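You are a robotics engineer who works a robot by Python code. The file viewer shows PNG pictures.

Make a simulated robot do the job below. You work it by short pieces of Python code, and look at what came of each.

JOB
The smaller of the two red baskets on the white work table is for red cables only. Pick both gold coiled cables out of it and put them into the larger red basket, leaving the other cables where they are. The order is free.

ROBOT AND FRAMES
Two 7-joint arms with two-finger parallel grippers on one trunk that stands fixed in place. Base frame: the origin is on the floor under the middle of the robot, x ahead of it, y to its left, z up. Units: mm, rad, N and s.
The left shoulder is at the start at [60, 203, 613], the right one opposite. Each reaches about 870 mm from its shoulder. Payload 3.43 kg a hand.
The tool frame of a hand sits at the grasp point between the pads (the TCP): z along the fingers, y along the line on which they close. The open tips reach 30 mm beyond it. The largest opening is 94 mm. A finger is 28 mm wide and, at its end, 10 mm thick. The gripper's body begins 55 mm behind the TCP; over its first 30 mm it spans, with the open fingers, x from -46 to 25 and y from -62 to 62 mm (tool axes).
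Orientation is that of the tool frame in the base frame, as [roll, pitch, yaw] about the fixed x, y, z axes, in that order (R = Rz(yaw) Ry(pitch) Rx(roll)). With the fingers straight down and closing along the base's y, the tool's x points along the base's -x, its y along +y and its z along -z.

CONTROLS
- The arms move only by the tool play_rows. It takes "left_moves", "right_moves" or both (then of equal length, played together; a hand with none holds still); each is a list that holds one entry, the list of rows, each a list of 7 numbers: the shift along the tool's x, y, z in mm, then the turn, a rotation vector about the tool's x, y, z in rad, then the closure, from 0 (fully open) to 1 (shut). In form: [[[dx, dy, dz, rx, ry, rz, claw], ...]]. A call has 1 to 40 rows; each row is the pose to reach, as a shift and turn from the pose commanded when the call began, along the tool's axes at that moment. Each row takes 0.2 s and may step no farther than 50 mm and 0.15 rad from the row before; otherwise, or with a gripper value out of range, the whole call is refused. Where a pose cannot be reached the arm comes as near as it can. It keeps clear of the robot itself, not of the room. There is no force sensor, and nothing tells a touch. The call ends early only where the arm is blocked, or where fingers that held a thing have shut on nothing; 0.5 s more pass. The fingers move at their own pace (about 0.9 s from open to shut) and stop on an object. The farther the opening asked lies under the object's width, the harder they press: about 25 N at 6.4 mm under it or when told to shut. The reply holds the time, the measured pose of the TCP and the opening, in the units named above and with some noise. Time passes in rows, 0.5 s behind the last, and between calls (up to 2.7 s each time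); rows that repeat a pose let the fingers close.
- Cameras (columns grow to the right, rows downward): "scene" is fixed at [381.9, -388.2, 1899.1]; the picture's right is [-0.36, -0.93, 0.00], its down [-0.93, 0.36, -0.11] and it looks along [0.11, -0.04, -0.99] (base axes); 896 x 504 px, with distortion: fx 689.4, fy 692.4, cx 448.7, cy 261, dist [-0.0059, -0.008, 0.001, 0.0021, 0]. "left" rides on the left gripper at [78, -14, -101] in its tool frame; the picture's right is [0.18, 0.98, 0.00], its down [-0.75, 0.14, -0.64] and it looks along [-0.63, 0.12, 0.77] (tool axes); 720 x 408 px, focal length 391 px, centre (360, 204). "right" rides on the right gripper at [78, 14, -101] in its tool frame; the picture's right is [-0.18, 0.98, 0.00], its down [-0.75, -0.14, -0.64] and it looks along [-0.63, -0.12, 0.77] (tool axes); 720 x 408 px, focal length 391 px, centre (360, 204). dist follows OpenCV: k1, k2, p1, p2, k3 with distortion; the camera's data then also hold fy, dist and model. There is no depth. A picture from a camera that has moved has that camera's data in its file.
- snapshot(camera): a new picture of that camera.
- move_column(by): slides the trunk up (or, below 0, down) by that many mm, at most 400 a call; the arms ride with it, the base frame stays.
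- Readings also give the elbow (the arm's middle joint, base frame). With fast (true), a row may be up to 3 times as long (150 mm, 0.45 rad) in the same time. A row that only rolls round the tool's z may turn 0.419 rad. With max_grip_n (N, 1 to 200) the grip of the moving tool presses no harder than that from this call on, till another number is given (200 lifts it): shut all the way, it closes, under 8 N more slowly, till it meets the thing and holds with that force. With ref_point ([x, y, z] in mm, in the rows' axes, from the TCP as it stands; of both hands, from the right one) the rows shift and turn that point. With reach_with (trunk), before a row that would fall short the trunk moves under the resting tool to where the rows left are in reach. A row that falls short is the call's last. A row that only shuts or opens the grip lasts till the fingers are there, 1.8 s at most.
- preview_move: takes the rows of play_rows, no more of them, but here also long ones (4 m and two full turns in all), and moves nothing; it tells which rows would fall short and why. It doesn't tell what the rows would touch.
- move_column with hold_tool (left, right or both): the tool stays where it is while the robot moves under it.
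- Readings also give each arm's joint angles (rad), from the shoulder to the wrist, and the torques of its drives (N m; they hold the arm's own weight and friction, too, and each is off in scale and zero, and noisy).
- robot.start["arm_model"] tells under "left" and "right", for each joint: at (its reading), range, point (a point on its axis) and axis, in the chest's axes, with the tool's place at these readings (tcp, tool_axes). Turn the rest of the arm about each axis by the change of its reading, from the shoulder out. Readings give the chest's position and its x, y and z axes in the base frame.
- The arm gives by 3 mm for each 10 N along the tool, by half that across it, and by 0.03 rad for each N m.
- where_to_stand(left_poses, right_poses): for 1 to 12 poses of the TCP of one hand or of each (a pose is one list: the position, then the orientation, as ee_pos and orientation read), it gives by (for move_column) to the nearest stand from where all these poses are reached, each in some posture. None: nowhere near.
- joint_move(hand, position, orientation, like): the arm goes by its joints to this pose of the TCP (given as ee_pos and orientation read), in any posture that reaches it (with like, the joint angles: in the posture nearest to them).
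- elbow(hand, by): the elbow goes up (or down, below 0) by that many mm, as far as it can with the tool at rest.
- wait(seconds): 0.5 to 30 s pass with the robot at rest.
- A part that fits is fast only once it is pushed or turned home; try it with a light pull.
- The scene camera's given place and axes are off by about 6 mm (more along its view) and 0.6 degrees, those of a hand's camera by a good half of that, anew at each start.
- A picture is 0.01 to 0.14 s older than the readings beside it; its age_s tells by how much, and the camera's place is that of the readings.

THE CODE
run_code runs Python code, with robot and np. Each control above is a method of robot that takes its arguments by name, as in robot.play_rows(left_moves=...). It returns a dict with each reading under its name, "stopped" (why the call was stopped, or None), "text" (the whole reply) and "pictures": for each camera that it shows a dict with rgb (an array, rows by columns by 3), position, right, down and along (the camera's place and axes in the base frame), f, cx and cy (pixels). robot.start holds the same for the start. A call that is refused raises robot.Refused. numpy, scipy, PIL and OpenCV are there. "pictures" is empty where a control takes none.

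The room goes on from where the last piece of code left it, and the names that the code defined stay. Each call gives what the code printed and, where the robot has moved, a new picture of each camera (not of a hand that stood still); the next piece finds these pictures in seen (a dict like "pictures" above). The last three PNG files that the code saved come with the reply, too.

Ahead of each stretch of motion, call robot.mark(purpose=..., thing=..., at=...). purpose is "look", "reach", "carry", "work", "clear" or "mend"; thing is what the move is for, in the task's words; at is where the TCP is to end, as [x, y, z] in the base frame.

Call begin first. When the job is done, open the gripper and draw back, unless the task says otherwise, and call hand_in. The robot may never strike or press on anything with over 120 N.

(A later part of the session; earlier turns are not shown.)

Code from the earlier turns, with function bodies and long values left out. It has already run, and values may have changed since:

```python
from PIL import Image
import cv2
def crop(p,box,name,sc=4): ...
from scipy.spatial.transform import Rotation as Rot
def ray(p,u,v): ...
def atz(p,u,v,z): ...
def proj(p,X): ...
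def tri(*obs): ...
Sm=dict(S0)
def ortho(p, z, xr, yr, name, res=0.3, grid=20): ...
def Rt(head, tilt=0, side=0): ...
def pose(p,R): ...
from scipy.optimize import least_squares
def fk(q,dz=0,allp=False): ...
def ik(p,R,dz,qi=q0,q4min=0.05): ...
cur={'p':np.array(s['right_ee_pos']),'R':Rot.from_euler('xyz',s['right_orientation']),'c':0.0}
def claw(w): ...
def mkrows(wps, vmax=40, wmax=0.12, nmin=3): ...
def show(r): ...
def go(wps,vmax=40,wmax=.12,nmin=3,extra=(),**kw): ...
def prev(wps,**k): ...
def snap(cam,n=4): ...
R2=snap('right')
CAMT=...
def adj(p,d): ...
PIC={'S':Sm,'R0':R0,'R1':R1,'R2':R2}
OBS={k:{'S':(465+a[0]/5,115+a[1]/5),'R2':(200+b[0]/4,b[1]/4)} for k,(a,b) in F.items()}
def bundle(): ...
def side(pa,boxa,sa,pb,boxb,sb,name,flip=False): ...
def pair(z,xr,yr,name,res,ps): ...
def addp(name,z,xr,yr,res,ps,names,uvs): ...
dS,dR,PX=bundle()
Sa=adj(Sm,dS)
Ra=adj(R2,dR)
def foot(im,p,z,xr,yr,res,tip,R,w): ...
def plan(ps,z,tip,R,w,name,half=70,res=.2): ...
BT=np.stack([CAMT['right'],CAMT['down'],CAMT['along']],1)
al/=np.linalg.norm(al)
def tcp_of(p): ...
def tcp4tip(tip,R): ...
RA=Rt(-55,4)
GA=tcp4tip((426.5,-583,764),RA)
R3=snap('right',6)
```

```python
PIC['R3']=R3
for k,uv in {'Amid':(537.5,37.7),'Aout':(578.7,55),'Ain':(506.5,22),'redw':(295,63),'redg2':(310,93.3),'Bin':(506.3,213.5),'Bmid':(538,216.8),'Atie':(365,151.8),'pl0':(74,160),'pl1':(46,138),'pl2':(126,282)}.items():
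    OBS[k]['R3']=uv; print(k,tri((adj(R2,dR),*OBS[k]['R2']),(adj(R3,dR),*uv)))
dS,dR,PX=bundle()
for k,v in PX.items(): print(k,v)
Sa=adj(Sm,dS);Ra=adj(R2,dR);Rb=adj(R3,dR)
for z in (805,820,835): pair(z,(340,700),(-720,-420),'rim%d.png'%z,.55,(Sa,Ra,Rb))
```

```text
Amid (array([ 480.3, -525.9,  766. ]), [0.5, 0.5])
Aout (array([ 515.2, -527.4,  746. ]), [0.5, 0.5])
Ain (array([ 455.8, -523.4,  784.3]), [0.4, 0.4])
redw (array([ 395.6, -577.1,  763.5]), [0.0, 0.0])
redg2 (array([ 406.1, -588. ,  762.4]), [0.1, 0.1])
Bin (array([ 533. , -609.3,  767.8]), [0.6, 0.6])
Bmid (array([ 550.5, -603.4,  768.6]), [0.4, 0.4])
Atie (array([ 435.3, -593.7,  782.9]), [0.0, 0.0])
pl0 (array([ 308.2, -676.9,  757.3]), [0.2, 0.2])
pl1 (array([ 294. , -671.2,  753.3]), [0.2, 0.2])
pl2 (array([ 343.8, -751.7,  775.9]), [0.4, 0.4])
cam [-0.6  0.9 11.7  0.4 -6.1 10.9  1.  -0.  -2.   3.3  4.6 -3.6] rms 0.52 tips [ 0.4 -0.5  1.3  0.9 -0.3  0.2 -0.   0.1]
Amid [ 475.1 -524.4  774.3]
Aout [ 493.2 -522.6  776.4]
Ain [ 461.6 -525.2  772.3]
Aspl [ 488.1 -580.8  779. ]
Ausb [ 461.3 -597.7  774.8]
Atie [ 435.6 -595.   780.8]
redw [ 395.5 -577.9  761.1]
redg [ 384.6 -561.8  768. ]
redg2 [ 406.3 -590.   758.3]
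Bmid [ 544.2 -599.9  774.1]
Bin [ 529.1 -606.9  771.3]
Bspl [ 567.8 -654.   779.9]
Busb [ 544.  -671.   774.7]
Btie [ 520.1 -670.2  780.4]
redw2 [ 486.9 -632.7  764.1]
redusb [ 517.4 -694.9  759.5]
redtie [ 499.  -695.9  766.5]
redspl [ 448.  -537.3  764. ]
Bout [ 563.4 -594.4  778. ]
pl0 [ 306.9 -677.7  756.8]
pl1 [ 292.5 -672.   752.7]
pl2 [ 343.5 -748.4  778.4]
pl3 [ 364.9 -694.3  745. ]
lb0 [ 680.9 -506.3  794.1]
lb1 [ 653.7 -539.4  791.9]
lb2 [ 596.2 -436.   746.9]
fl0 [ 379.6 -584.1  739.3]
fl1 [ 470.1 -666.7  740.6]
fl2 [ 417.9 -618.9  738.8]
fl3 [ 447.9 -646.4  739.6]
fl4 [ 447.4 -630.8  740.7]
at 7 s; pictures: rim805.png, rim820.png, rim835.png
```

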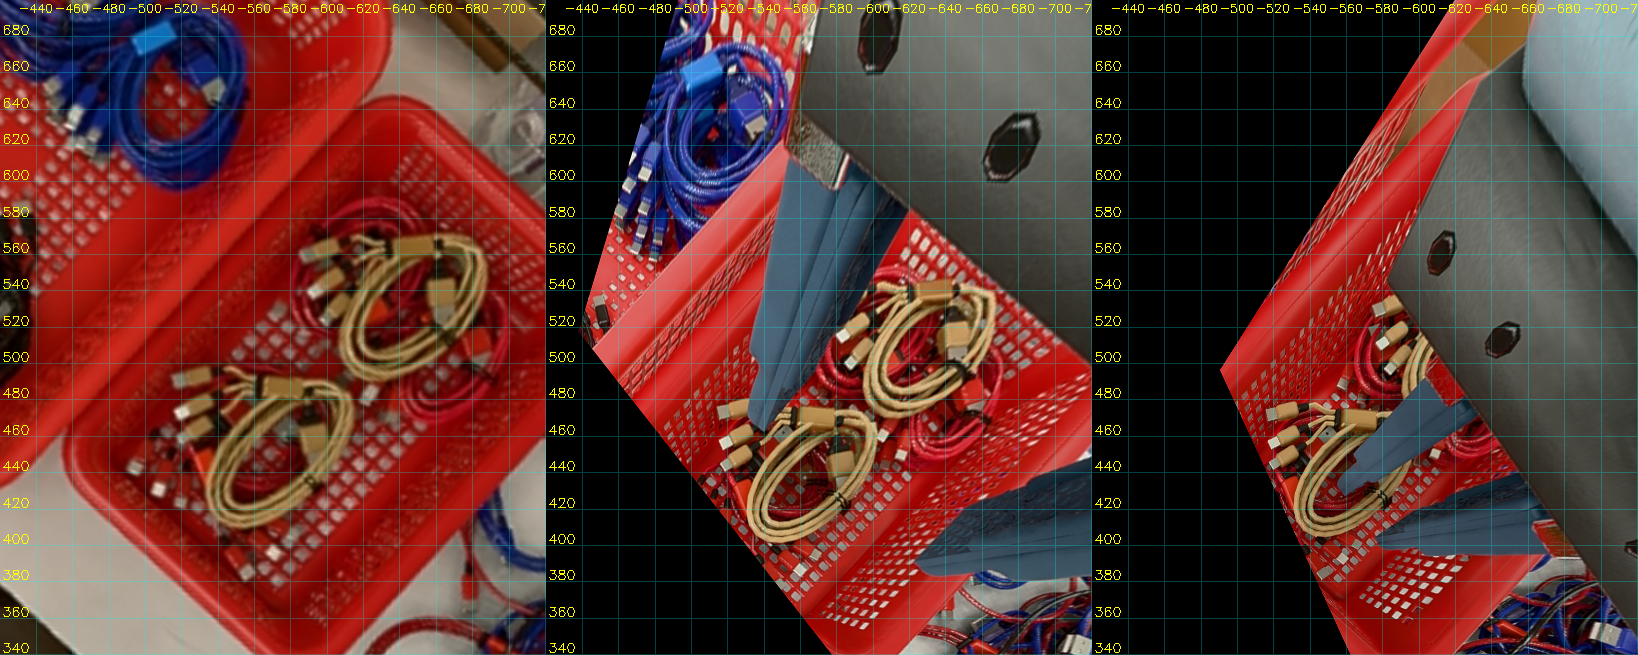

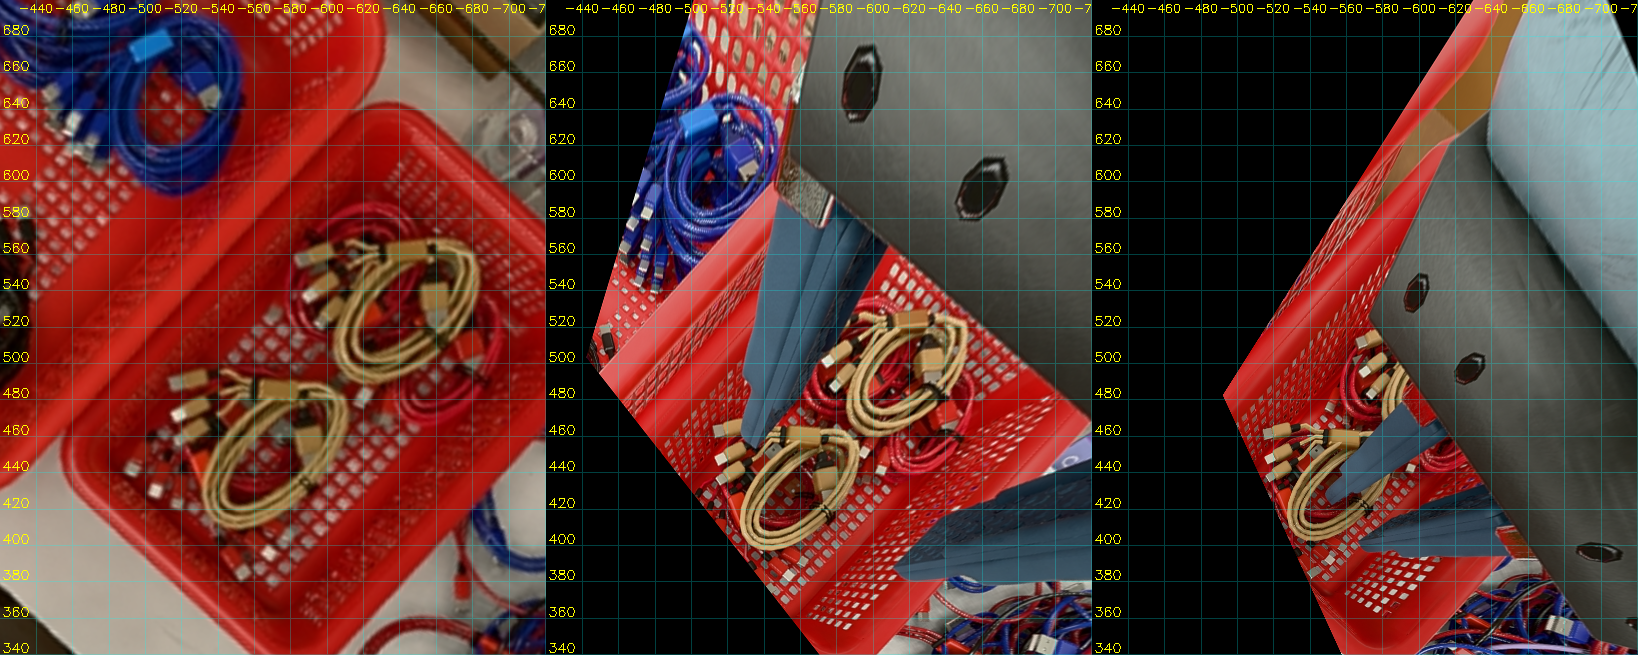

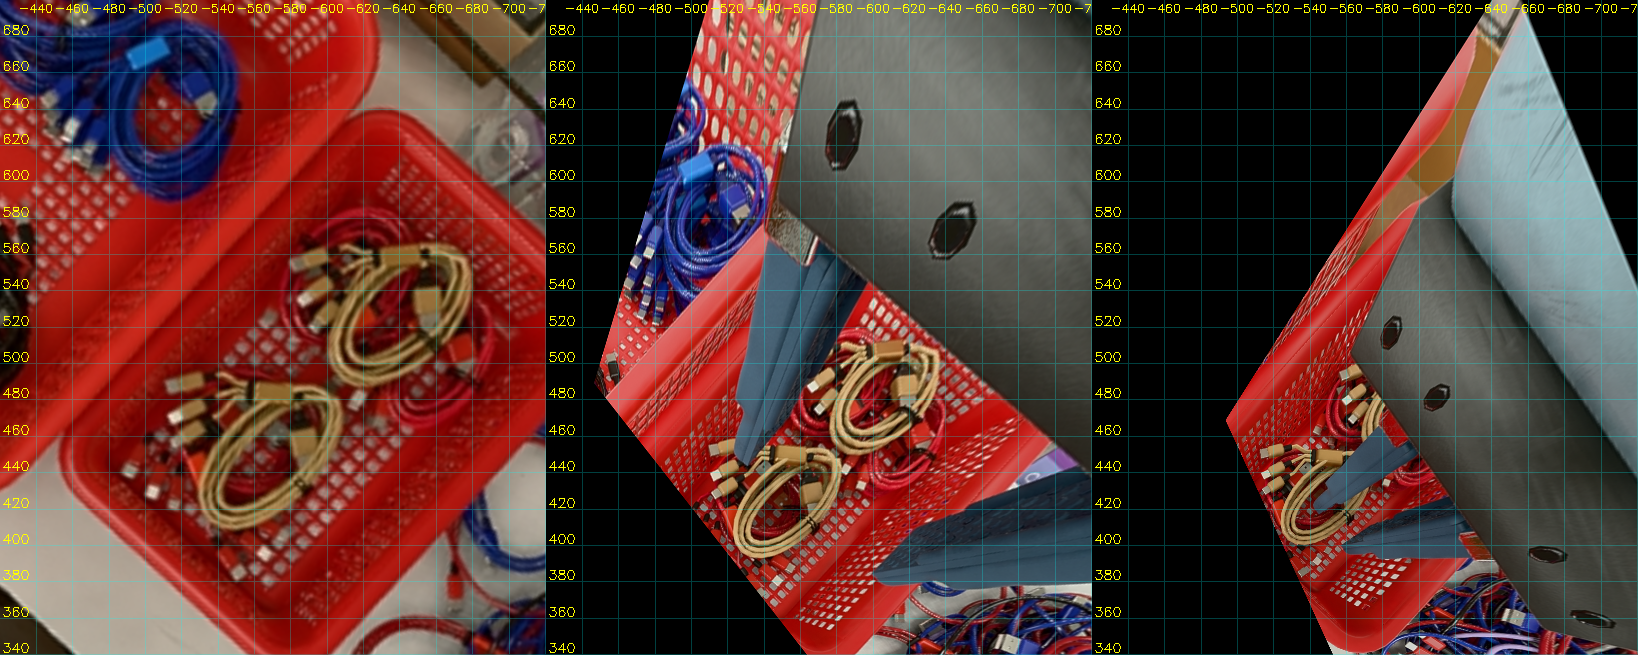

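```python
GA=cur['p']+[0,0,-31.5]
r=go([(GA,RA,claw(29))],vmax=12,nmin=4,extra=[1.0])
R4=snap('right',4);print(tcp_of(R4))
crop(R4,(220,0,620,290),'r4.png',3)
```

```text
{'stopped': None, 't': 8.4, 'right_ee_pos': [424.5, -581.1, 796.1], 'right_orientation': [3.134, 0.068, 2.182], 'right_grip_width': 13.4, 'right_joint angles': [0.382, 0.262, -0.298, 1.131, -0.209, 1.471, 0.284], 'right_joint torques': [-3.33, -12.41, 0.88, -4.98, -0.17, -0.02, -0.03], 'right_elbow': [169.6, -364.4, 977.4], 'chest position': [2.9, 0.1, 692.7]}
[ 424.40292918 -580.8395443   797.48703588]
at 8 s; pictures: scene, right, r4.png
```

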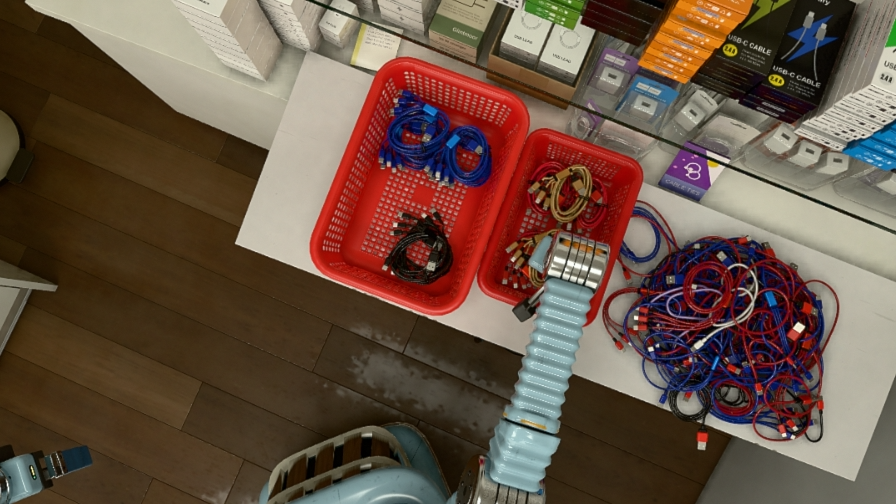

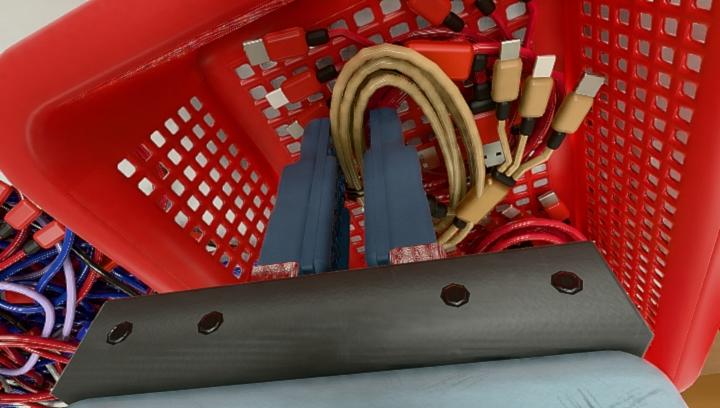

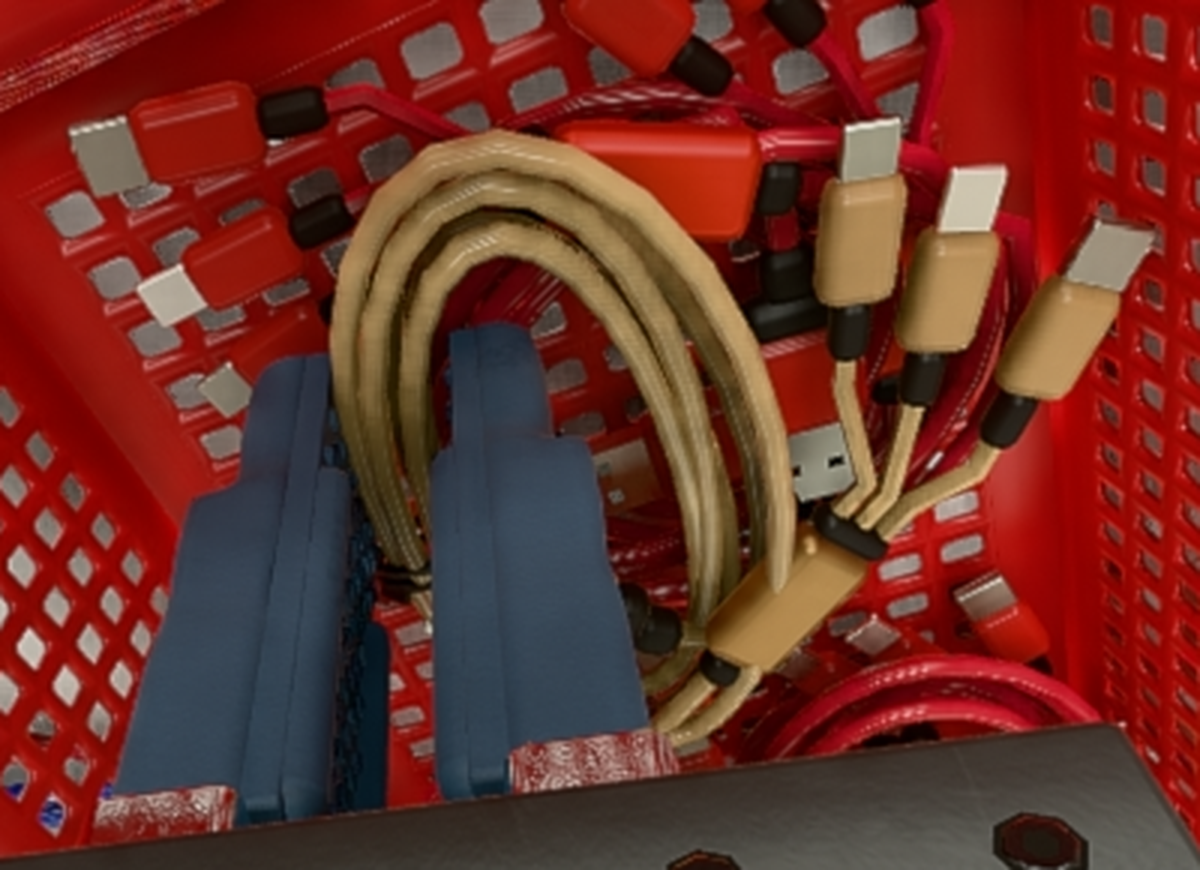

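```python
OUT=np.array([(411,-558),(415,-545),(428,-538),(445,-540),(455,-523),(471,-519),(491,-517),(499,-518),(502,-550),(497,-593),(495,-612),(485,-621),(465,-620),(445,-610),(430,-598),(417,-578)],float)-[425.5,-582]
xr=(420,820);yr=(-620,-200);res=.4
im=ortho(Sa,745,xr,yr,None,res=res,grid=20)
def px(C): return np.stack([(yr[1]-C[:,1])/res,(xr[1]-C[:,0])/res],1).astype(np.int32)
def lay(tip,head,col):
    a=np.radians(head+55);Q=np.array([[np.cos(a),-np.sin(a)],[np.sin(a),np.cos(a)]])
    cv2.polylines(im,[px(OUT@Q.T+tip)],True,col,2);cv2.circle(im,tuple(int(v) for v in px(np.array([tip],float))[0]),5,col,-1)
lay((597,-366),-35,(0,255,0));lay((592,-462),-55,(255,255,0))
# true plan position of the rim's inner edge
rim=np.array([atz(Sa,295+u/4,45+v/4,848) for u,v in [(90,800),(110,870),(200,915),(560,1050),(640,1020),(690,900),(905,310),(880,225),(470,75),(370,95)]])
cv2.polylines(im,[px(rim)],True,(255,255,255),1)
Image.fromarray(im).save('lay.png')
```

```text
at 8 s; pictures: lay.png
```

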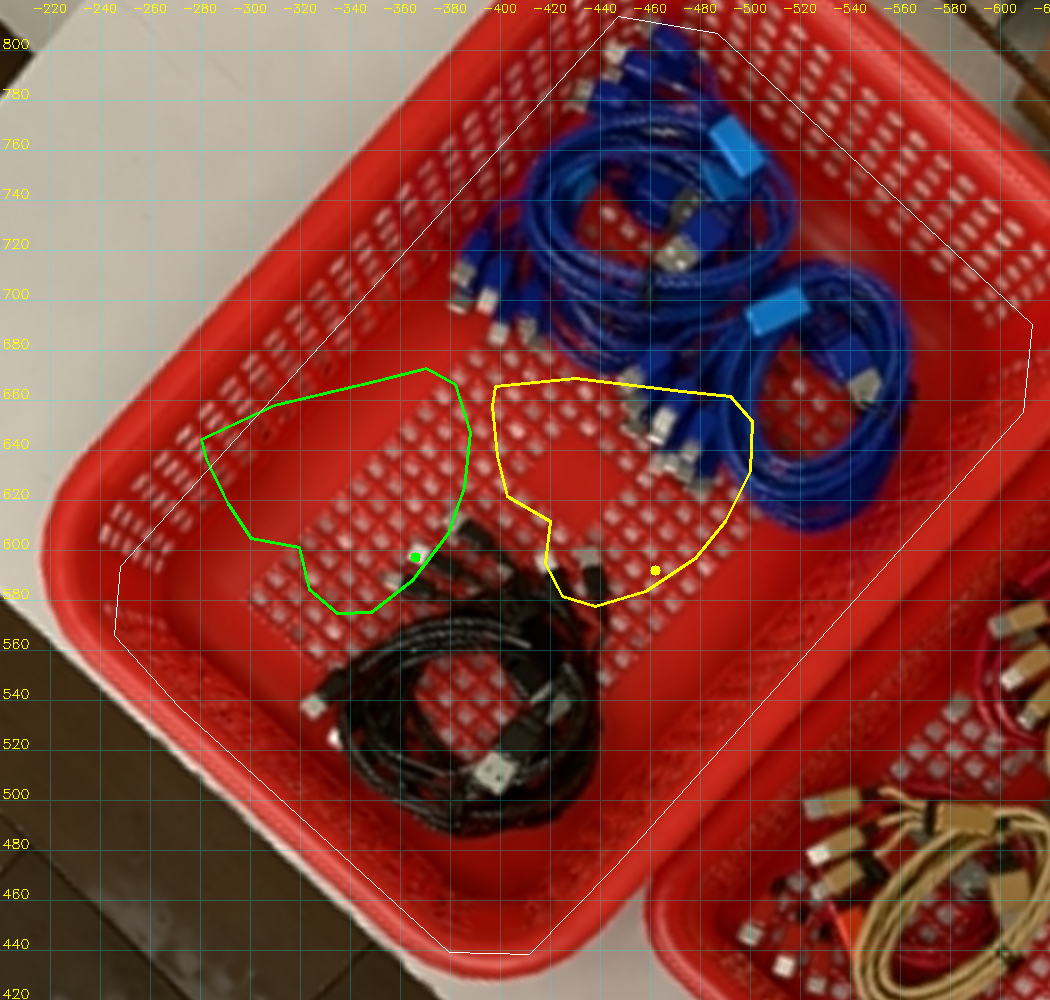

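```python
from scipy import ndimage as ni
free=np.array([(548,-292),(570,-272),(592,-275),(700,-372),(690,-384),(680,-396),(672,-412),(670,-438),(652,-445),(630,-456),(620,-478),(606,-505),(598,-510),(540,-445),(575,-443),(602,-440),(602,-414),(600,-400),(611,-385),(610,-376),(598,-362),(584,-353),(562,-347),(540,-320),(530,-312)],float)
mask=np.zeros((1000,1050),np.uint8);cv2.fillPoly(mask,[px(free)],1)
SD=(ni.distance_transform_edt(mask)-ni.distance_transform_edt(1-mask))*res
OD=np.concatenate([np.linspace(OUT[i],OUT[(i+1)%len(OUT)],5) for i in range(len(OUT))])
gx,gy=np.meshgrid(np.arange(540,700,2.),np.arange(-490,-290,2.));G=np.stack([gx.ravel(),gy.ravel()],1)
best={}
for h in range(-130,80,10):
    a=np.radians(h+55);Q=np.array([[np.cos(a),-np.sin(a)],[np.sin(a),np.cos(a)]])
    C=(G[:,None]+(OD@Q.T)[None]).reshape(-1,2);P=px(C)
    v=SD[np.clip(P[:,1],0,999),np.clip(P[:,0],0,1049)].reshape(len(G),-1).min(1);i=v.argmax();best[h]=G[i]
    print(h,G[i],v[i].round(1),np.linalg.norm(G[i]-[62,-203]).round())
im=ortho(Sa,745,xr,yr,None,res=res,grid=20);cv2.polylines(im,[px(free)],True,(255,255,255),1)
lay(best[20],20,(0,255,0));lay(best[-70],-70,(255,255,0))
Image.fromarray(im).save('lay.png')
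```

```text
-130 [ 622. -336.] -14.1 576.0
-120 [ 616. -344.] -11.0 572.0
-110 [ 612. -352.] -9.1 570.0
-100 [ 610. -364.] -7.9 571.0
-90 [ 608. -378.] -7.3 573.0
-80 [ 608. -392.] -8.2 578.0
-70 [ 608. -400.] -9.2 580.0
-60 [ 610. -404.] -11.4 584.0
-50 [ 610. -416.] -13.1 588.0
-40 [ 608. -428.] -13.2 591.0
-30 [ 560. -352.] -14.4 520.0
-20 [ 574. -358.] -12.9 535.0
-10 [ 632. -402.] -11.1 604.0
0 [ 638. -404.] -7.7 610.0
10 [ 638. -414.] -5.7 613.0
20 [ 646. -416.] -7.4 622.0
30 [ 658. -420.] -9.9 634.0
40 [ 666. -420.] -11.1 642.0
50 [ 672. -420.] -13.3 647.0
60 [ 624. -490.] -15.6 631.0
70 [ 680. -420.] -14.8 655.0
at 8 s; pictures: lay.png
```

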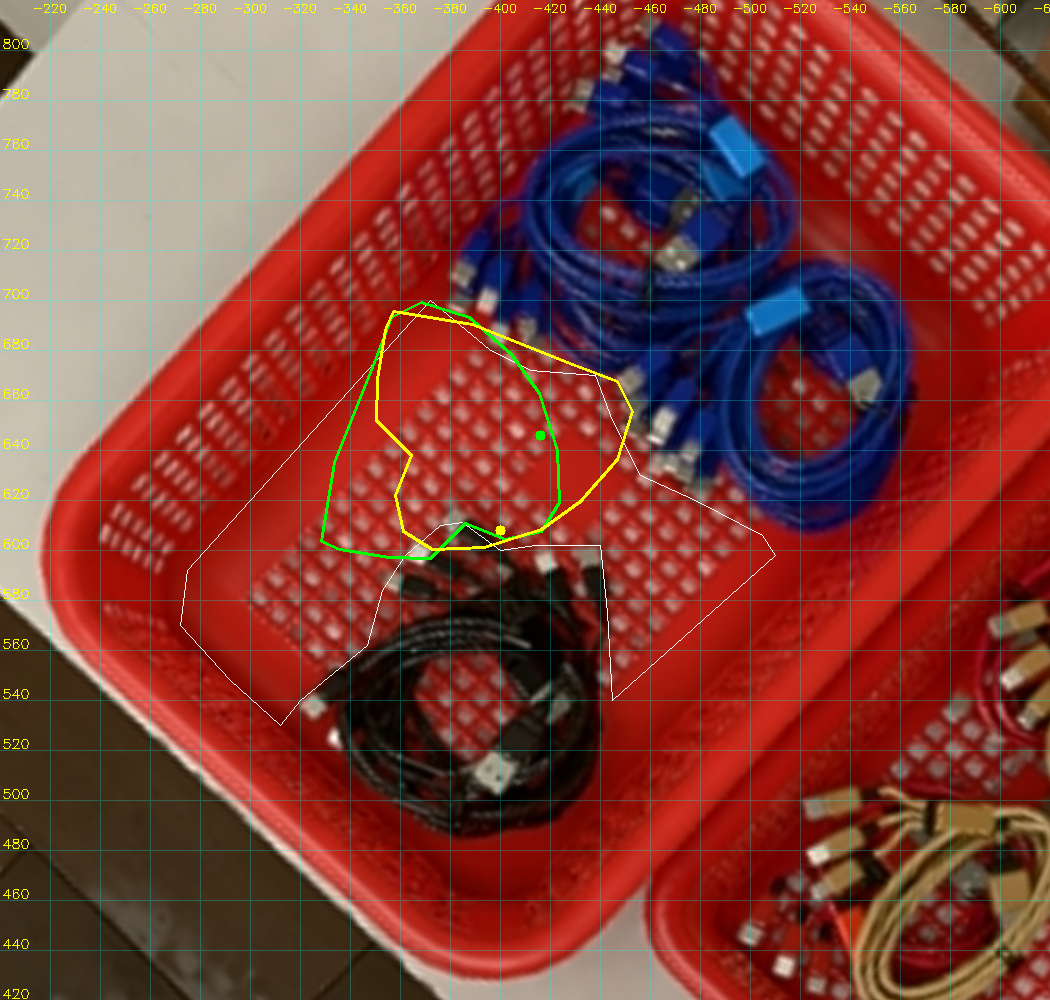

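```python
RP=Rt(-55,2);PA=tcp4tip((592,-403,766),RP)
robot.mark(purpose='carry',thing='first gold coiled cable to the larger red basket',at=[float(x) for x in PA])
Ru=Rt(-55,8)
r=go([(cur['p']+[0,0,50],RA,1.),(tcp4tip((432,-574,862),Ru),Ru,1.)],vmax=25)
R5=snap('right',3)
```

```text
{'stopped': None, 't': 10.0, 'right_ee_pos': [427.4, -570.8, 891.4], 'right_orientation': [-3.139, 0.136, 2.182], 'right_grip_width': 9.3, 'right_joint angles': [0.312, 0.29, -0.286, 0.813, -0.258, 1.714, 0.288], 'right_joint torques': [-4.07, -14.16, 1.24, -6.16, -0.02, -0.31, 0.03], 'right_elbow': [183.0, -357.4, 974.8], 'chest position': [3.0, -0.2, 692.7]}
at 10 s; pictures: scene, right
```

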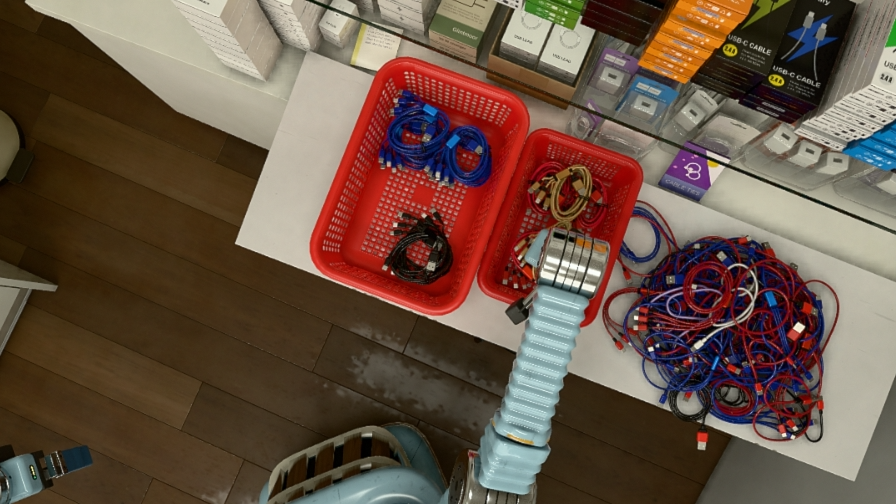

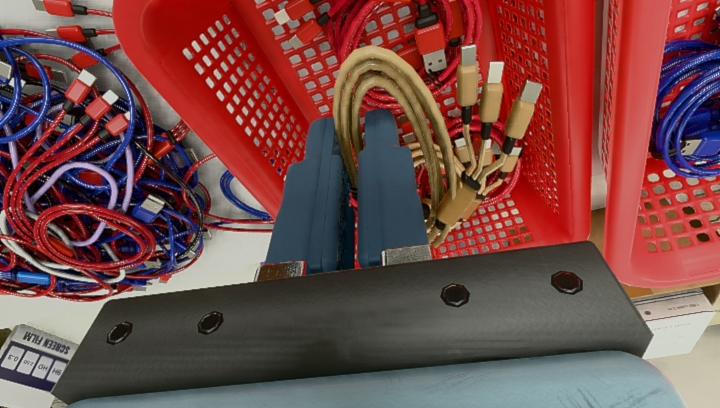

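```python
crop(R5,(280,20,580,280),'r5.png',4)
S5=snap('scene',4);crop(S5,(480,190,620,330),'s5.png',6)
CT=adj(CAMT,dR)
keys=['Ain','Amid','Aout','Aspl']
X=np.array([RA.inv().apply(PX[k]-tcp_of(R4)) for k in keys]);print(X.round(1),proj(CT,X).round())
uv=np.array([(468.5,54),(496,72),(531,92),(457,207)])
for ph in range(-70,71,10):
    c=np.array([0,0,23.]);Y=Rot.from_euler('x',ph,degrees=True).apply(X-c)+c
    print(ph,proj(CT,Y).round().ravel(),np.abs(proj(CT,Y)-uv).mean().round(1),Y[2].round())
print(robot.snapshot(camera='right')['text'])
```

```text
[[ 32.8  62.4  29.1]
 [ 25.6  73.9  27.6]
 [ 16.6  89.8  26.1]
 [-28.3  52.2  26.7]] [[530.  29.]
 [567.  47.]
 [614.  67.]
 [493. 188.]]
-70 [456. 152. 481. 212. 524. 303. 438. 299.] 74.2 [ 17.  34. -60.]
-60 [495. 131. 531. 185. 589. 263. 460. 285.] 70.2 [ 17.  48. -53.]
-50 [525. 110. 566. 155. 632. 221. 478. 269.] 72.3 [ 17.  60. -44.]
-40 [543.  89. 587. 127. 656. 180. 491. 252.] 68.3 [ 17.  71. -32.]
-30 [551.  70. 596. 102. 662. 143. 498. 234.] 59.8 [ 17.  79. -19.]
-20 [551.  54. 594.  80. 654. 112. 501. 218.] 48.2 [17. 85. -5.]
-10 [543.  40. 583.  61. 637.  87. 499. 202.] 43.1 [17. 89. 11.]
0 [530.  29. 567.  47. 614.  67. 493. 188.] 43.2 [17. 90. 26.]
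10 [514.  21. 546.  36. 587.  52. 484. 176.] 39.8 [17. 88. 42.]
20 [494.  15. 523.  28. 558.  41. 473. 166.] 33.7 [17. 83. 57.]
30 [473.  12. 498.  23. 527.  34. 460. 158.] 26.4 [17. 76. 71.]
40 [450.  10. 472.  20. 497.  29. 445. 151.] 38.1 [17. 67. 83.]
50 [427.   9. 445.  18. 466.  27. 429. 147.] 51.1 [17. 55. 94.]
60 [403.  10. 418.  19. 435.  27. 412. 145.] 63.4 [ 17.  42. 102.]
70 [379.  13. 391.  21. 405.  29. 395. 144.] 74.9 [ 17.  28. 108.]
taken
at 10 s; pictures: r5.png, s5.png
```

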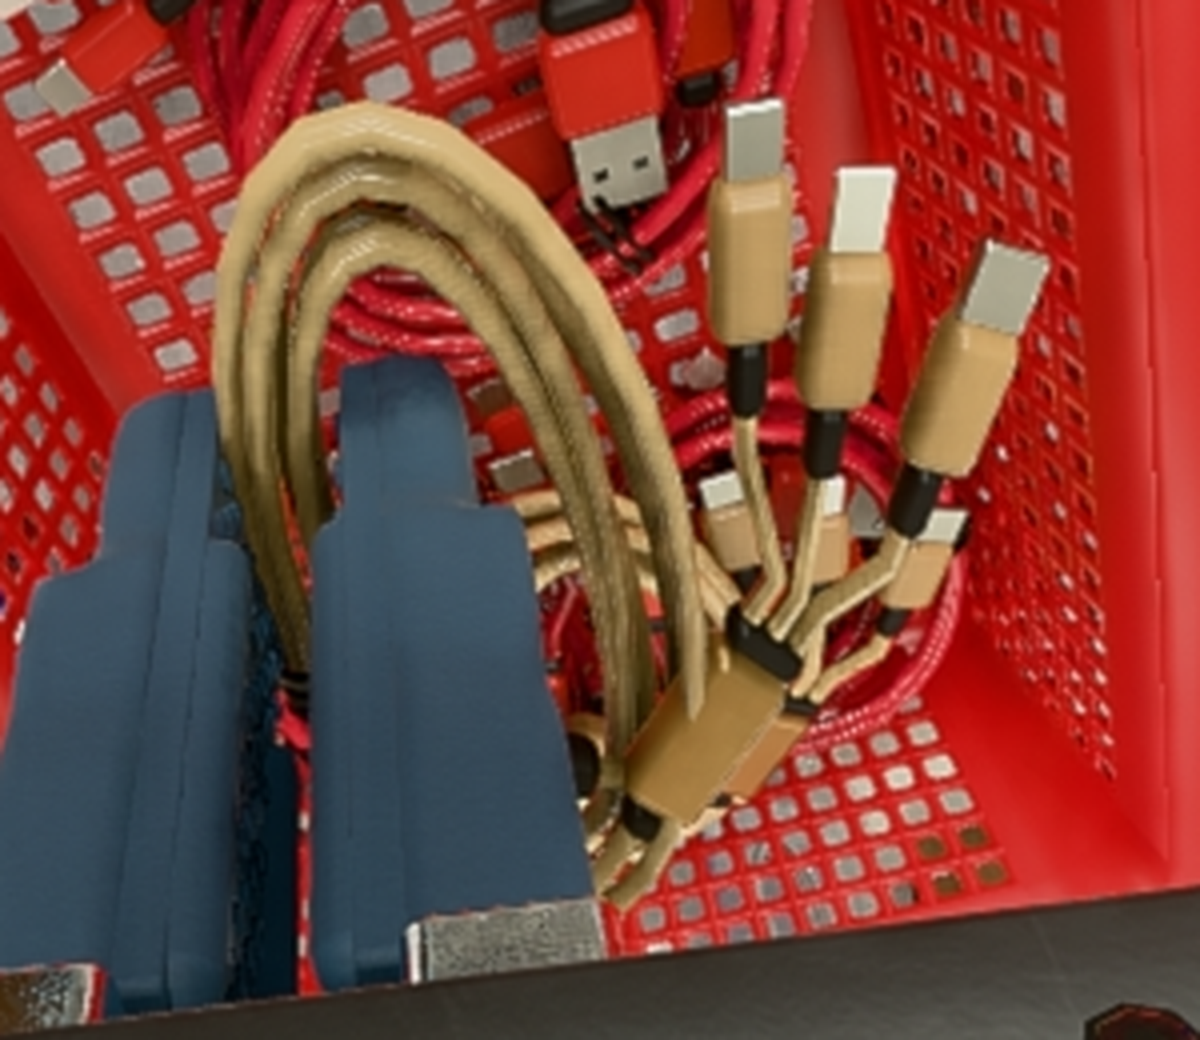

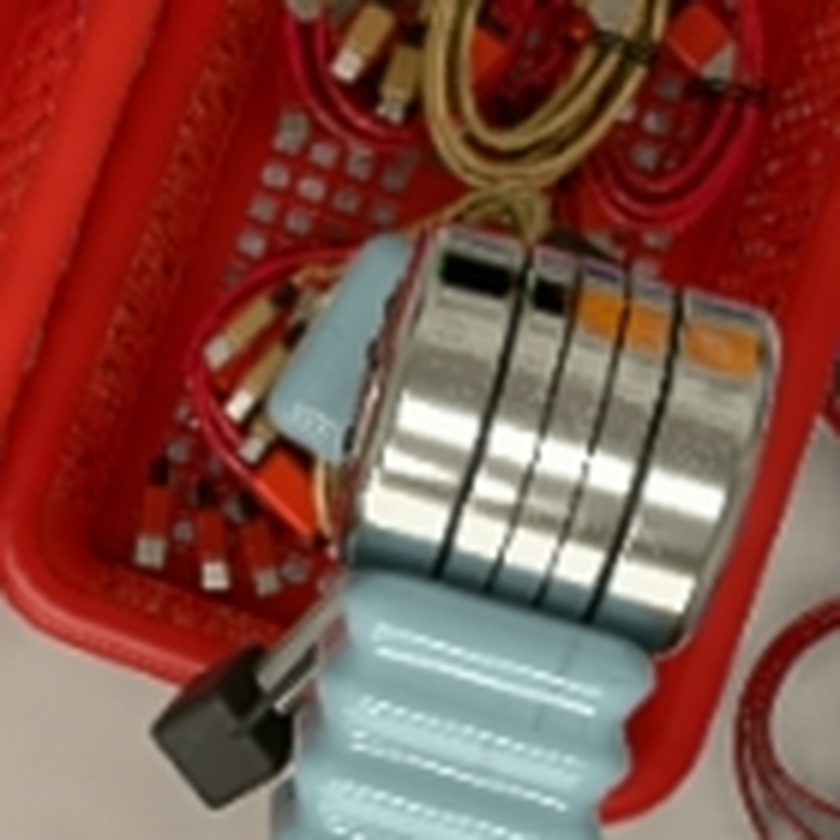

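```python
T5=tcp_of(R5);S5a=adj(S5,dS)
uvs=np.array([(255,447),(241,403),(217,352)])/6+[480,190]
uv=np.array([(755,140),(862,210),(1003,285),(705,735)])/4+[280,20]
O3=np.array([RA.inv().apply(np.r_[o+[425.5,-582],z]-tcp_of(R4)) for o in OUT for z in (767,)])
c=np.array([0,0,23.])
def tf(x,X): return Rot.from_rotvec(x[:3]).apply(X-c)+c+x[3:]
def f(x):
    Y=tf(x,X);return np.r_[(proj(CT,Y)-uv).ravel()/2,(proj(S5a,Ru.apply(Y[:3])+T5)-uvs).ravel()/.7,x[3:]/2.5]
sol=least_squares(f,np.r_[.5,0,0,0,0,0]);print(np.degrees(sol.x[:3]).round(1),sol.x[3:].round(1),sol.fun.round(1))
HELD=tf(sol.x,O3);print(HELD.round());print((Ru.apply(HELD)+T5).round())
```

```text
[11.8 -0.6 -1.5] [ -7.2 -17.7 -10.4] [-3.4  0.8  0.3 -1.6  4.3 -4.3 -4.   0.8  2.2 -0.8 -0.3 -2.  -3.  -5.
 -2.9 -7.1 -4.2]
[[ 28. -19.  24.]
 [ 37.  -8.  26.]
 [ 35.   6.  29.]
 [ 24.  19.  32.]
 [ 33.  36.  36.]
 [ 27.  51.  39.]
 [ 18.  68.  43.]
 [ 13.  74.  45.]
 [-16.  59.  43.]
 [-49.  31.  39.]
 [-63.  19.  38.]
 [-65.   6.  35.]
 [-53.  -9.  31.]
 [-34. -20.  28.]
 [-16. -26.  25.]
 [  8. -25.  24.]]
[[ 399. -561.  863.]
 [ 403. -548.  860.]
 [ 416. -542.  857.]
 [ 433. -544.  855.]
 [ 442. -527.  851.]
 [ 458. -523.  848.]
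 [ 478. -521.  845.]
 [ 486. -522.  845.]
 [ 489. -554.  850.]
 [ 485. -596.  858.]
 [ 483. -615.  862.]
 [ 474. -624.  865.]
 [ 454. -623.  867.]
 [ 434. -613.  868.]
 [ 419. -601.  868.]
 [ 405. -581.  866.]]
at 10 s; pictures: none, as the robot has not moved
```

```python
R5a=adj(R5,dR)
for i in range(3):
    P,e=tri((S5a,*uvs[i]),(R5a,*uv[i]));print(keys[i],P,e,Ru.inv().apply(P-T5).round(1))
print(T5,R5['position'],cur['p'])
uv4=np.array([(870,150),(973,200),(1110,255),(790,600)])/3+[220,0]
for U in (uv4,uv):
    g=lambda x:np.r_[(proj(CT,tf(x,X))-U).ravel(),x[3:]/5]
    so=least_squares(g,np.r_[.3,0,0,0,0,0]);print(np.degrees(so.x[:3]).round(1),so.x[3:].round(1),so.fun.round(1));print(tf(so.x,X).round())
```

```text
Ain [ 449.3 -525.4  859.1] [0.1, 0.1] [29.1 42.7 27.8]
Amid [ 460.7 -526.2  860.5] [0.1, 0.1] [21.7 51.6 27.4]
Aout [ 474.3 -525.4  864. ] [0.4, 0.4] [14.2 63.2 24.9]
[ 428.59790445 -570.31651586  890.63842693] [ 387.7 -487.5  979.8] [ 429.60520766 -570.5798821   891.70804206]
[ 0.2 -4.  -0.3] [-8.  -3.7  4.2] [ 0.2  0.4  0.2 -0.4 -0.  -0.4 -0.4  0.3 -1.6 -0.7  0.8]
[[ 25.  59.  36.]
 [ 18.  70.  34.]
 [  9.  86.  32.]
 [-36.  49.  29.]]
[ 18.9 -28.5   9.2] [ 3.8 -8.6  0.8] [ 0.2  0.7  0.3 -0.7 -0.4 -0.   0.   0.1  0.8 -1.7  0.2]
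[[ 15.  50.  62.]
 [  7.  61.  60.]
 [ -4.  75.  59.]
 [-34.  37.  27.]]
at 10 s; pictures: none, as the robot has not moved
```

```python
O3=np.array([RA.inv().apply(np.r_[o+[425.5,-582],763]-tcp_of(R4)) for o in OD])
def boxpts(x,y,z,n=6): return np.stack(np.meshgrid(np.linspace(*x,n),np.linspace(*y,2*n),np.linspace(*z,n)),-1).reshape(-1,3)
PARTS={'coil':O3,'fing':boxpts((-14,14),(-27,27),(-55,30)),'body':boxpts((-46,25),(-62,62),(-100,-55)),'cam':boxpts((60,112),(-10,42),(-135,-85))}
def loop(pts,z):
    P=np.array([atz(Sa,u,v,z) for u,v in pts]);return np.concatenate([np.linspace(P[i],P[(i+1)%len(P)],60) for i in range(len(P))])
RIML=loop([(295+u/4,45+v/4) for u,v in [(78,790),(85,860),(140,912),(560,1062),(650,1030),(705,900),(922,310),(915,250),(870,205),(460,62),(390,75),(335,135)]],843)
RIMS=loop([(465+u/5,115+v/5) for u,v in [(70,810),(105,875),(560,1045),(625,1010),(870,310),(840,225),(395,80),(330,115)]],815)
from scipy.spatial import cKDTree
KL,KS=cKDTree(RIML),cKDTree(RIMS)
def clear(wps,parts=('coil','fing','body','cam'),**k):
    rows,W=mkrows(wps,vmax=5);out={};mx=0
    for w in W:
        R=cur['R']*Rot.from_rotvec(w[3:6]);mx=max(mx,np.linalg.norm(w[:3]+R.apply([0,0,-205])-[61,-203,694]))
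        for n in parts:
            Y=R.apply(PARTS[n])+w[:3]
            for nm,K in (('L',KL),('S',KS)): out[n+nm]=min(out.get(n+nm,1e9),round(K.query(Y)[0].min()))
    print(out,'reach',round(mx));prev(wps,**k)
def W_(tip,h,t,c,sd=0): R=Rt(h,t,sd);return (tcp4tip(tip,R),R,c)
wp=[W_((440,-565,890),-54,12,1.),W_((560,-438,893),-50,16,1.),W_((587,-408,815),-55,7,1.)]
clear(wp,vmax=35)
```

```text
{'coilL': 20, 'coilS': 37, 'fingL': 39, 'fingS': 69, 'bodyL': 75, 'bodyS': 107, 'camL': 73, 'camS': 151} reach 647
10 every row is in reach
at 10 s; pictures: scene
```

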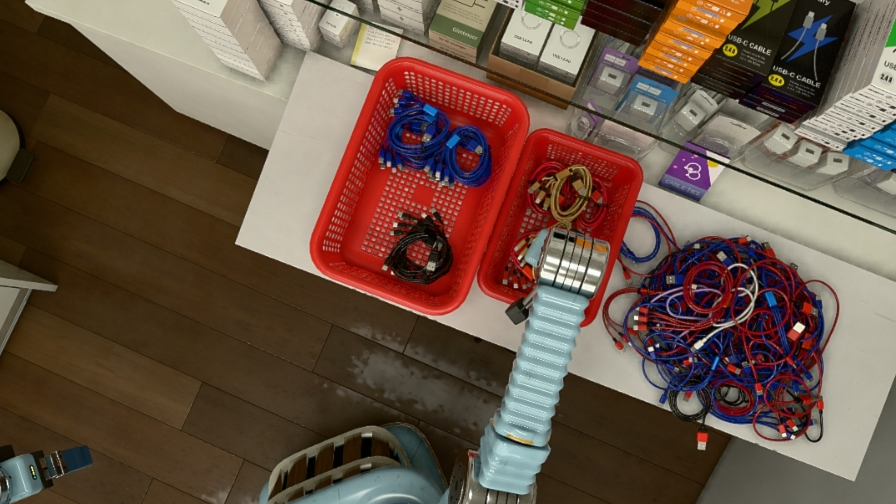

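```python
wp=[W_((436,-568,902),-54,13,1.),W_((560,-438,903),-50,17,1.),W_((587,-408,812),-55,7,1.)]
clear(wp,vmax=35)
r=go(wp,vmax=35,max_grip_n=14)
R6=snap('right',4);S6=snap('scene',2);print(tcp_of(R6),cur['p'])
crop(R6,(160,0,620,290),'r6.png',3)
pair(760,(490,730),(-500,-280),'p1.png',.28,(Sa,adj(R6,dR)))
```

```text
{'coilL': 20, 'coilS': 37, 'fingL': 46, 'fingS': 70, 'bodyL': 72, 'bodyS': 104, 'camL': 70, 'camS': 151} reach 647
11 every row is in reach
{'stopped': None, 't': 12.6, 'right_ee_pos': [584.2, -405.2, 840.2], 'right_orientation': [3.141, 0.118, 2.178], 'right_grip_width': 10.1, 'right_joint angles': [0.014, 0.578, -0.206, 0.709, -0.318, 1.703, 0.705], 'right_joint torques': [-5.71, -16.73, 1.61, -6.35, 0.04, -0.25, -0.06], 'right_elbow': [277.3, -305.8, 941.6], 'chest position': [3.4, 0.1, 692.7]}
[ 584.49739573 -404.93045612  840.45864747] [ 584.90295849 -405.00511435  841.77638455]
at 13 s; pictures: scene, right, r6.png, p1.png
```

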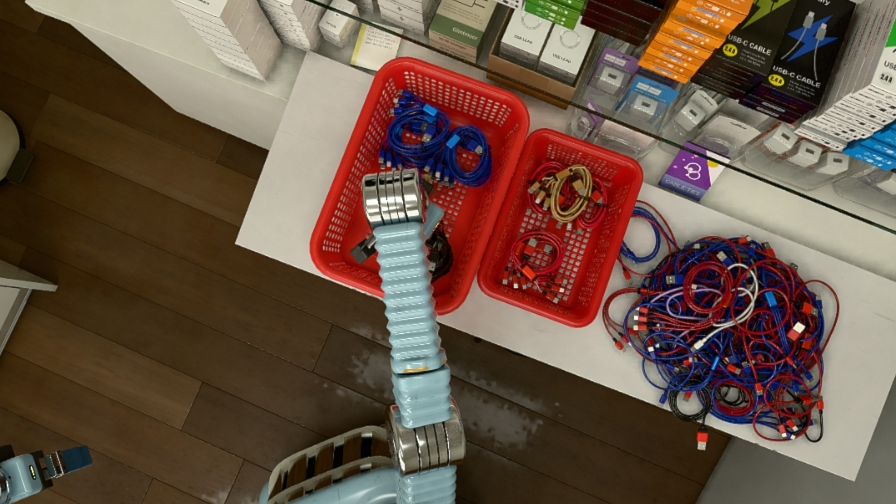

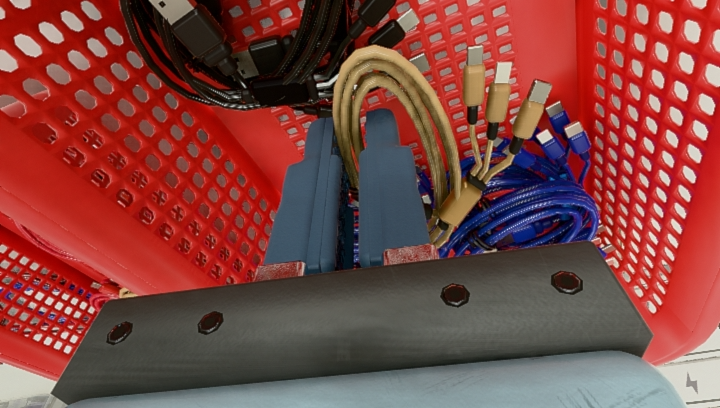

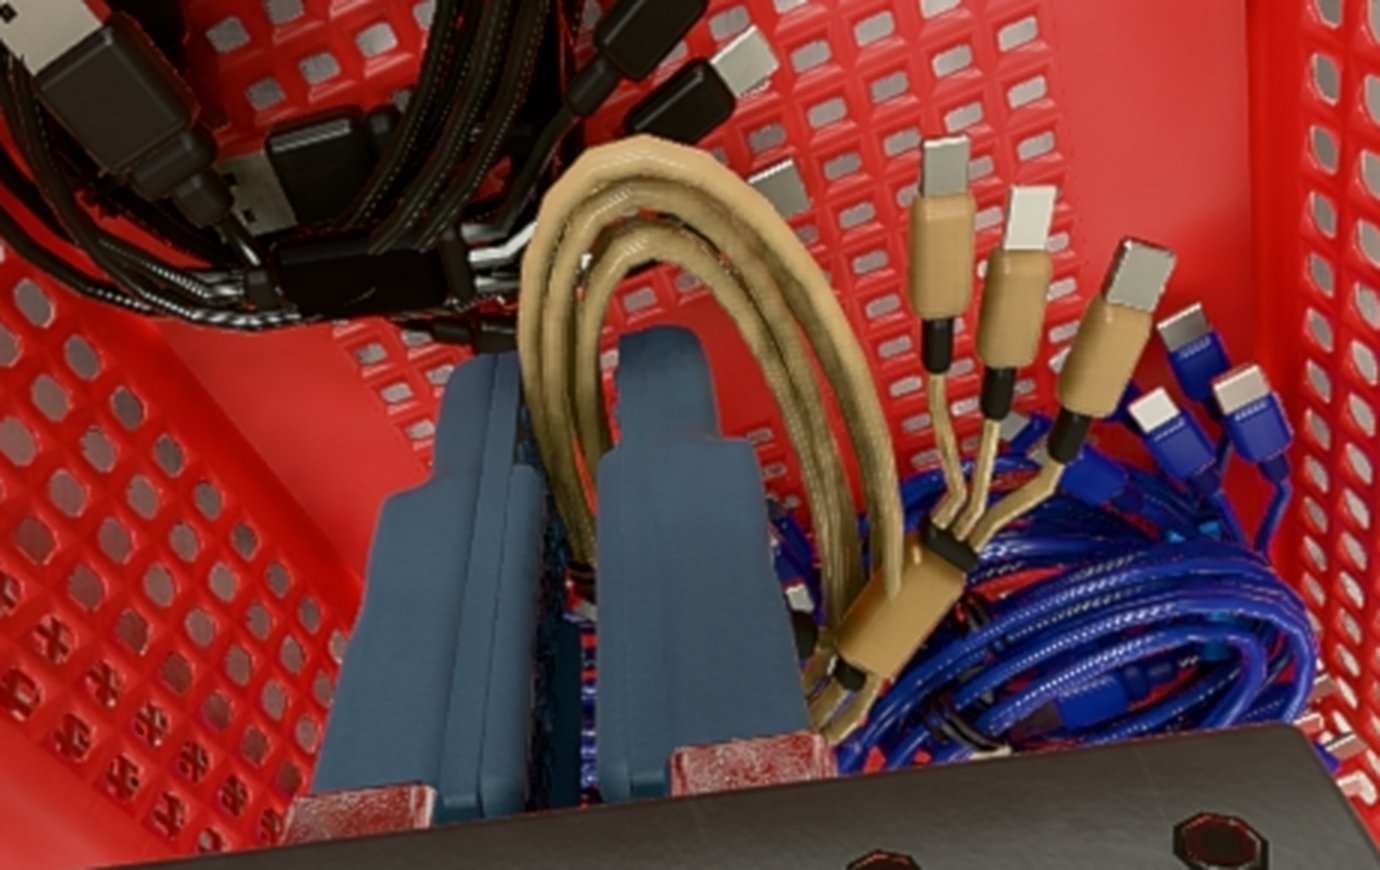

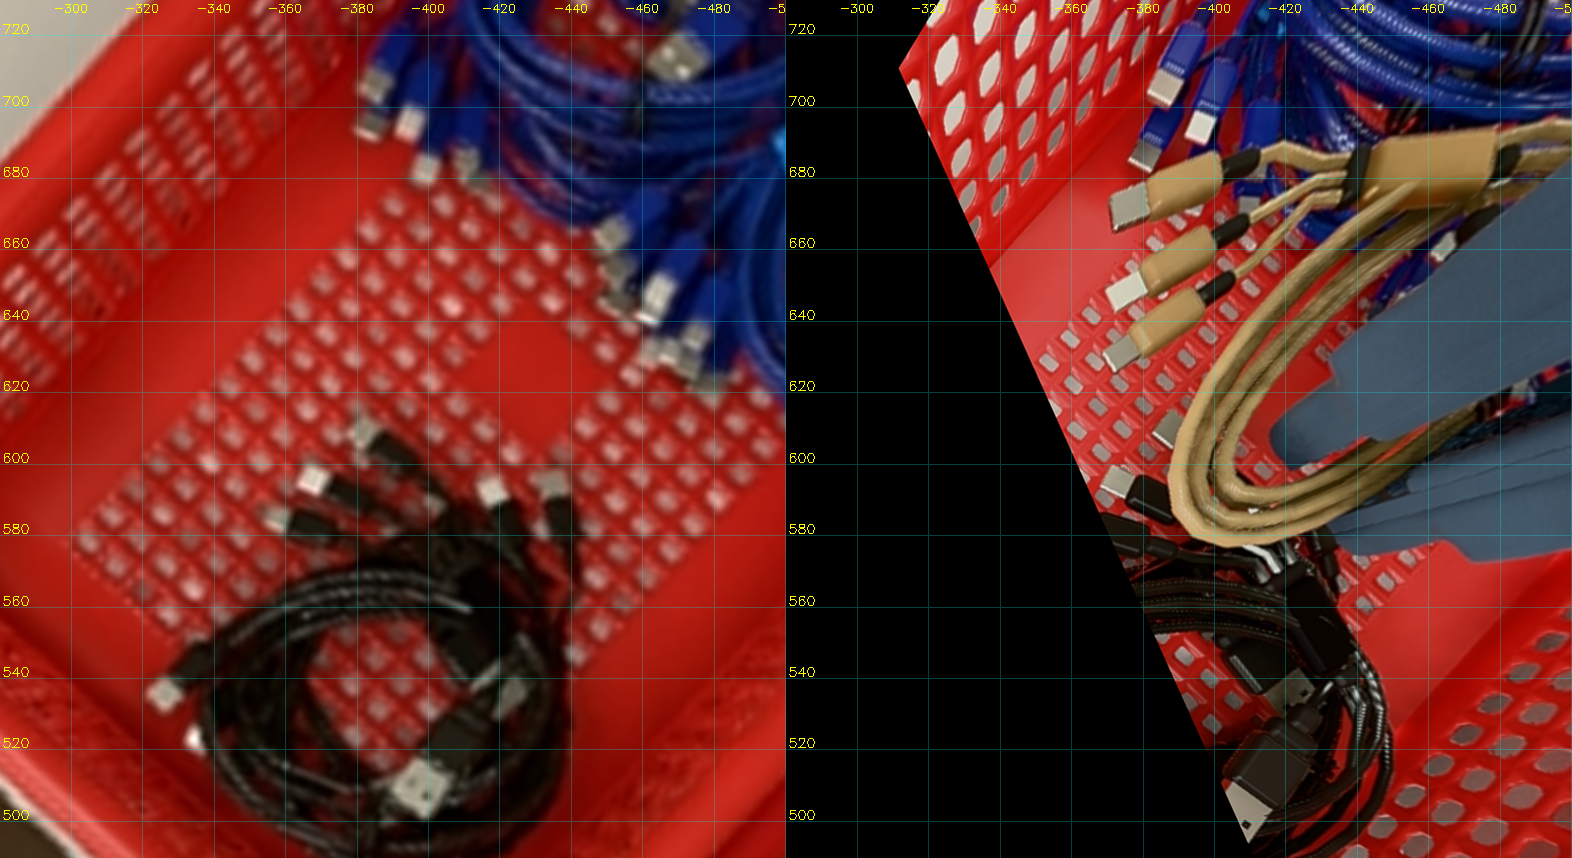

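```python
R6a=adj(R6,dR)
def tri_o(z,xr,yr,res,ps,uvs):
    o=[]
    for i,(p,(u,v)) in enumerate(zip(ps,uvs)):
        u-=i*round((yr[1]-yr[0])/res);o.append((p,*(proj(p,[xr[1]-v*res,yr[1]-u*res,z])[0]+.5)))
    return tri(*o)
for uv_ in [((314,479),(1118,483)),((365,433),(1168,430)),((421,787),(1248,810)),((409,122),(1200,127)),((375,85),(1165,87)),((470,610),(1292,622))]:
    print(tri_o(760,(490,730),(-500,-280),.28,(Sa,R6a),uv_))
S6=snap('scene',8)
S6a=adj(S6,dS)
plan((S6a,Ra),777,(511,-654,765),Rt(-57,14),28,'pb.png')
```

```text
(array([ 591.6, -368.8,  773.9]), [0.6, 0.6])
(array([ 605.4, -382.6,  771.8]), [0.1, 0.1])
(array([ 507.3, -398.8,  779.7]), [1.1, 1.1])
(array([ 694.1, -395.3,  761.3]), [0.4, 0.4])
(array([ 704.5, -385.5,  761.8]), [0.1, 0.1])
(array([ 555.2, -411.6,  777.7]), [0.2, 0.2])
at 13 s; pictures: pb.png
```

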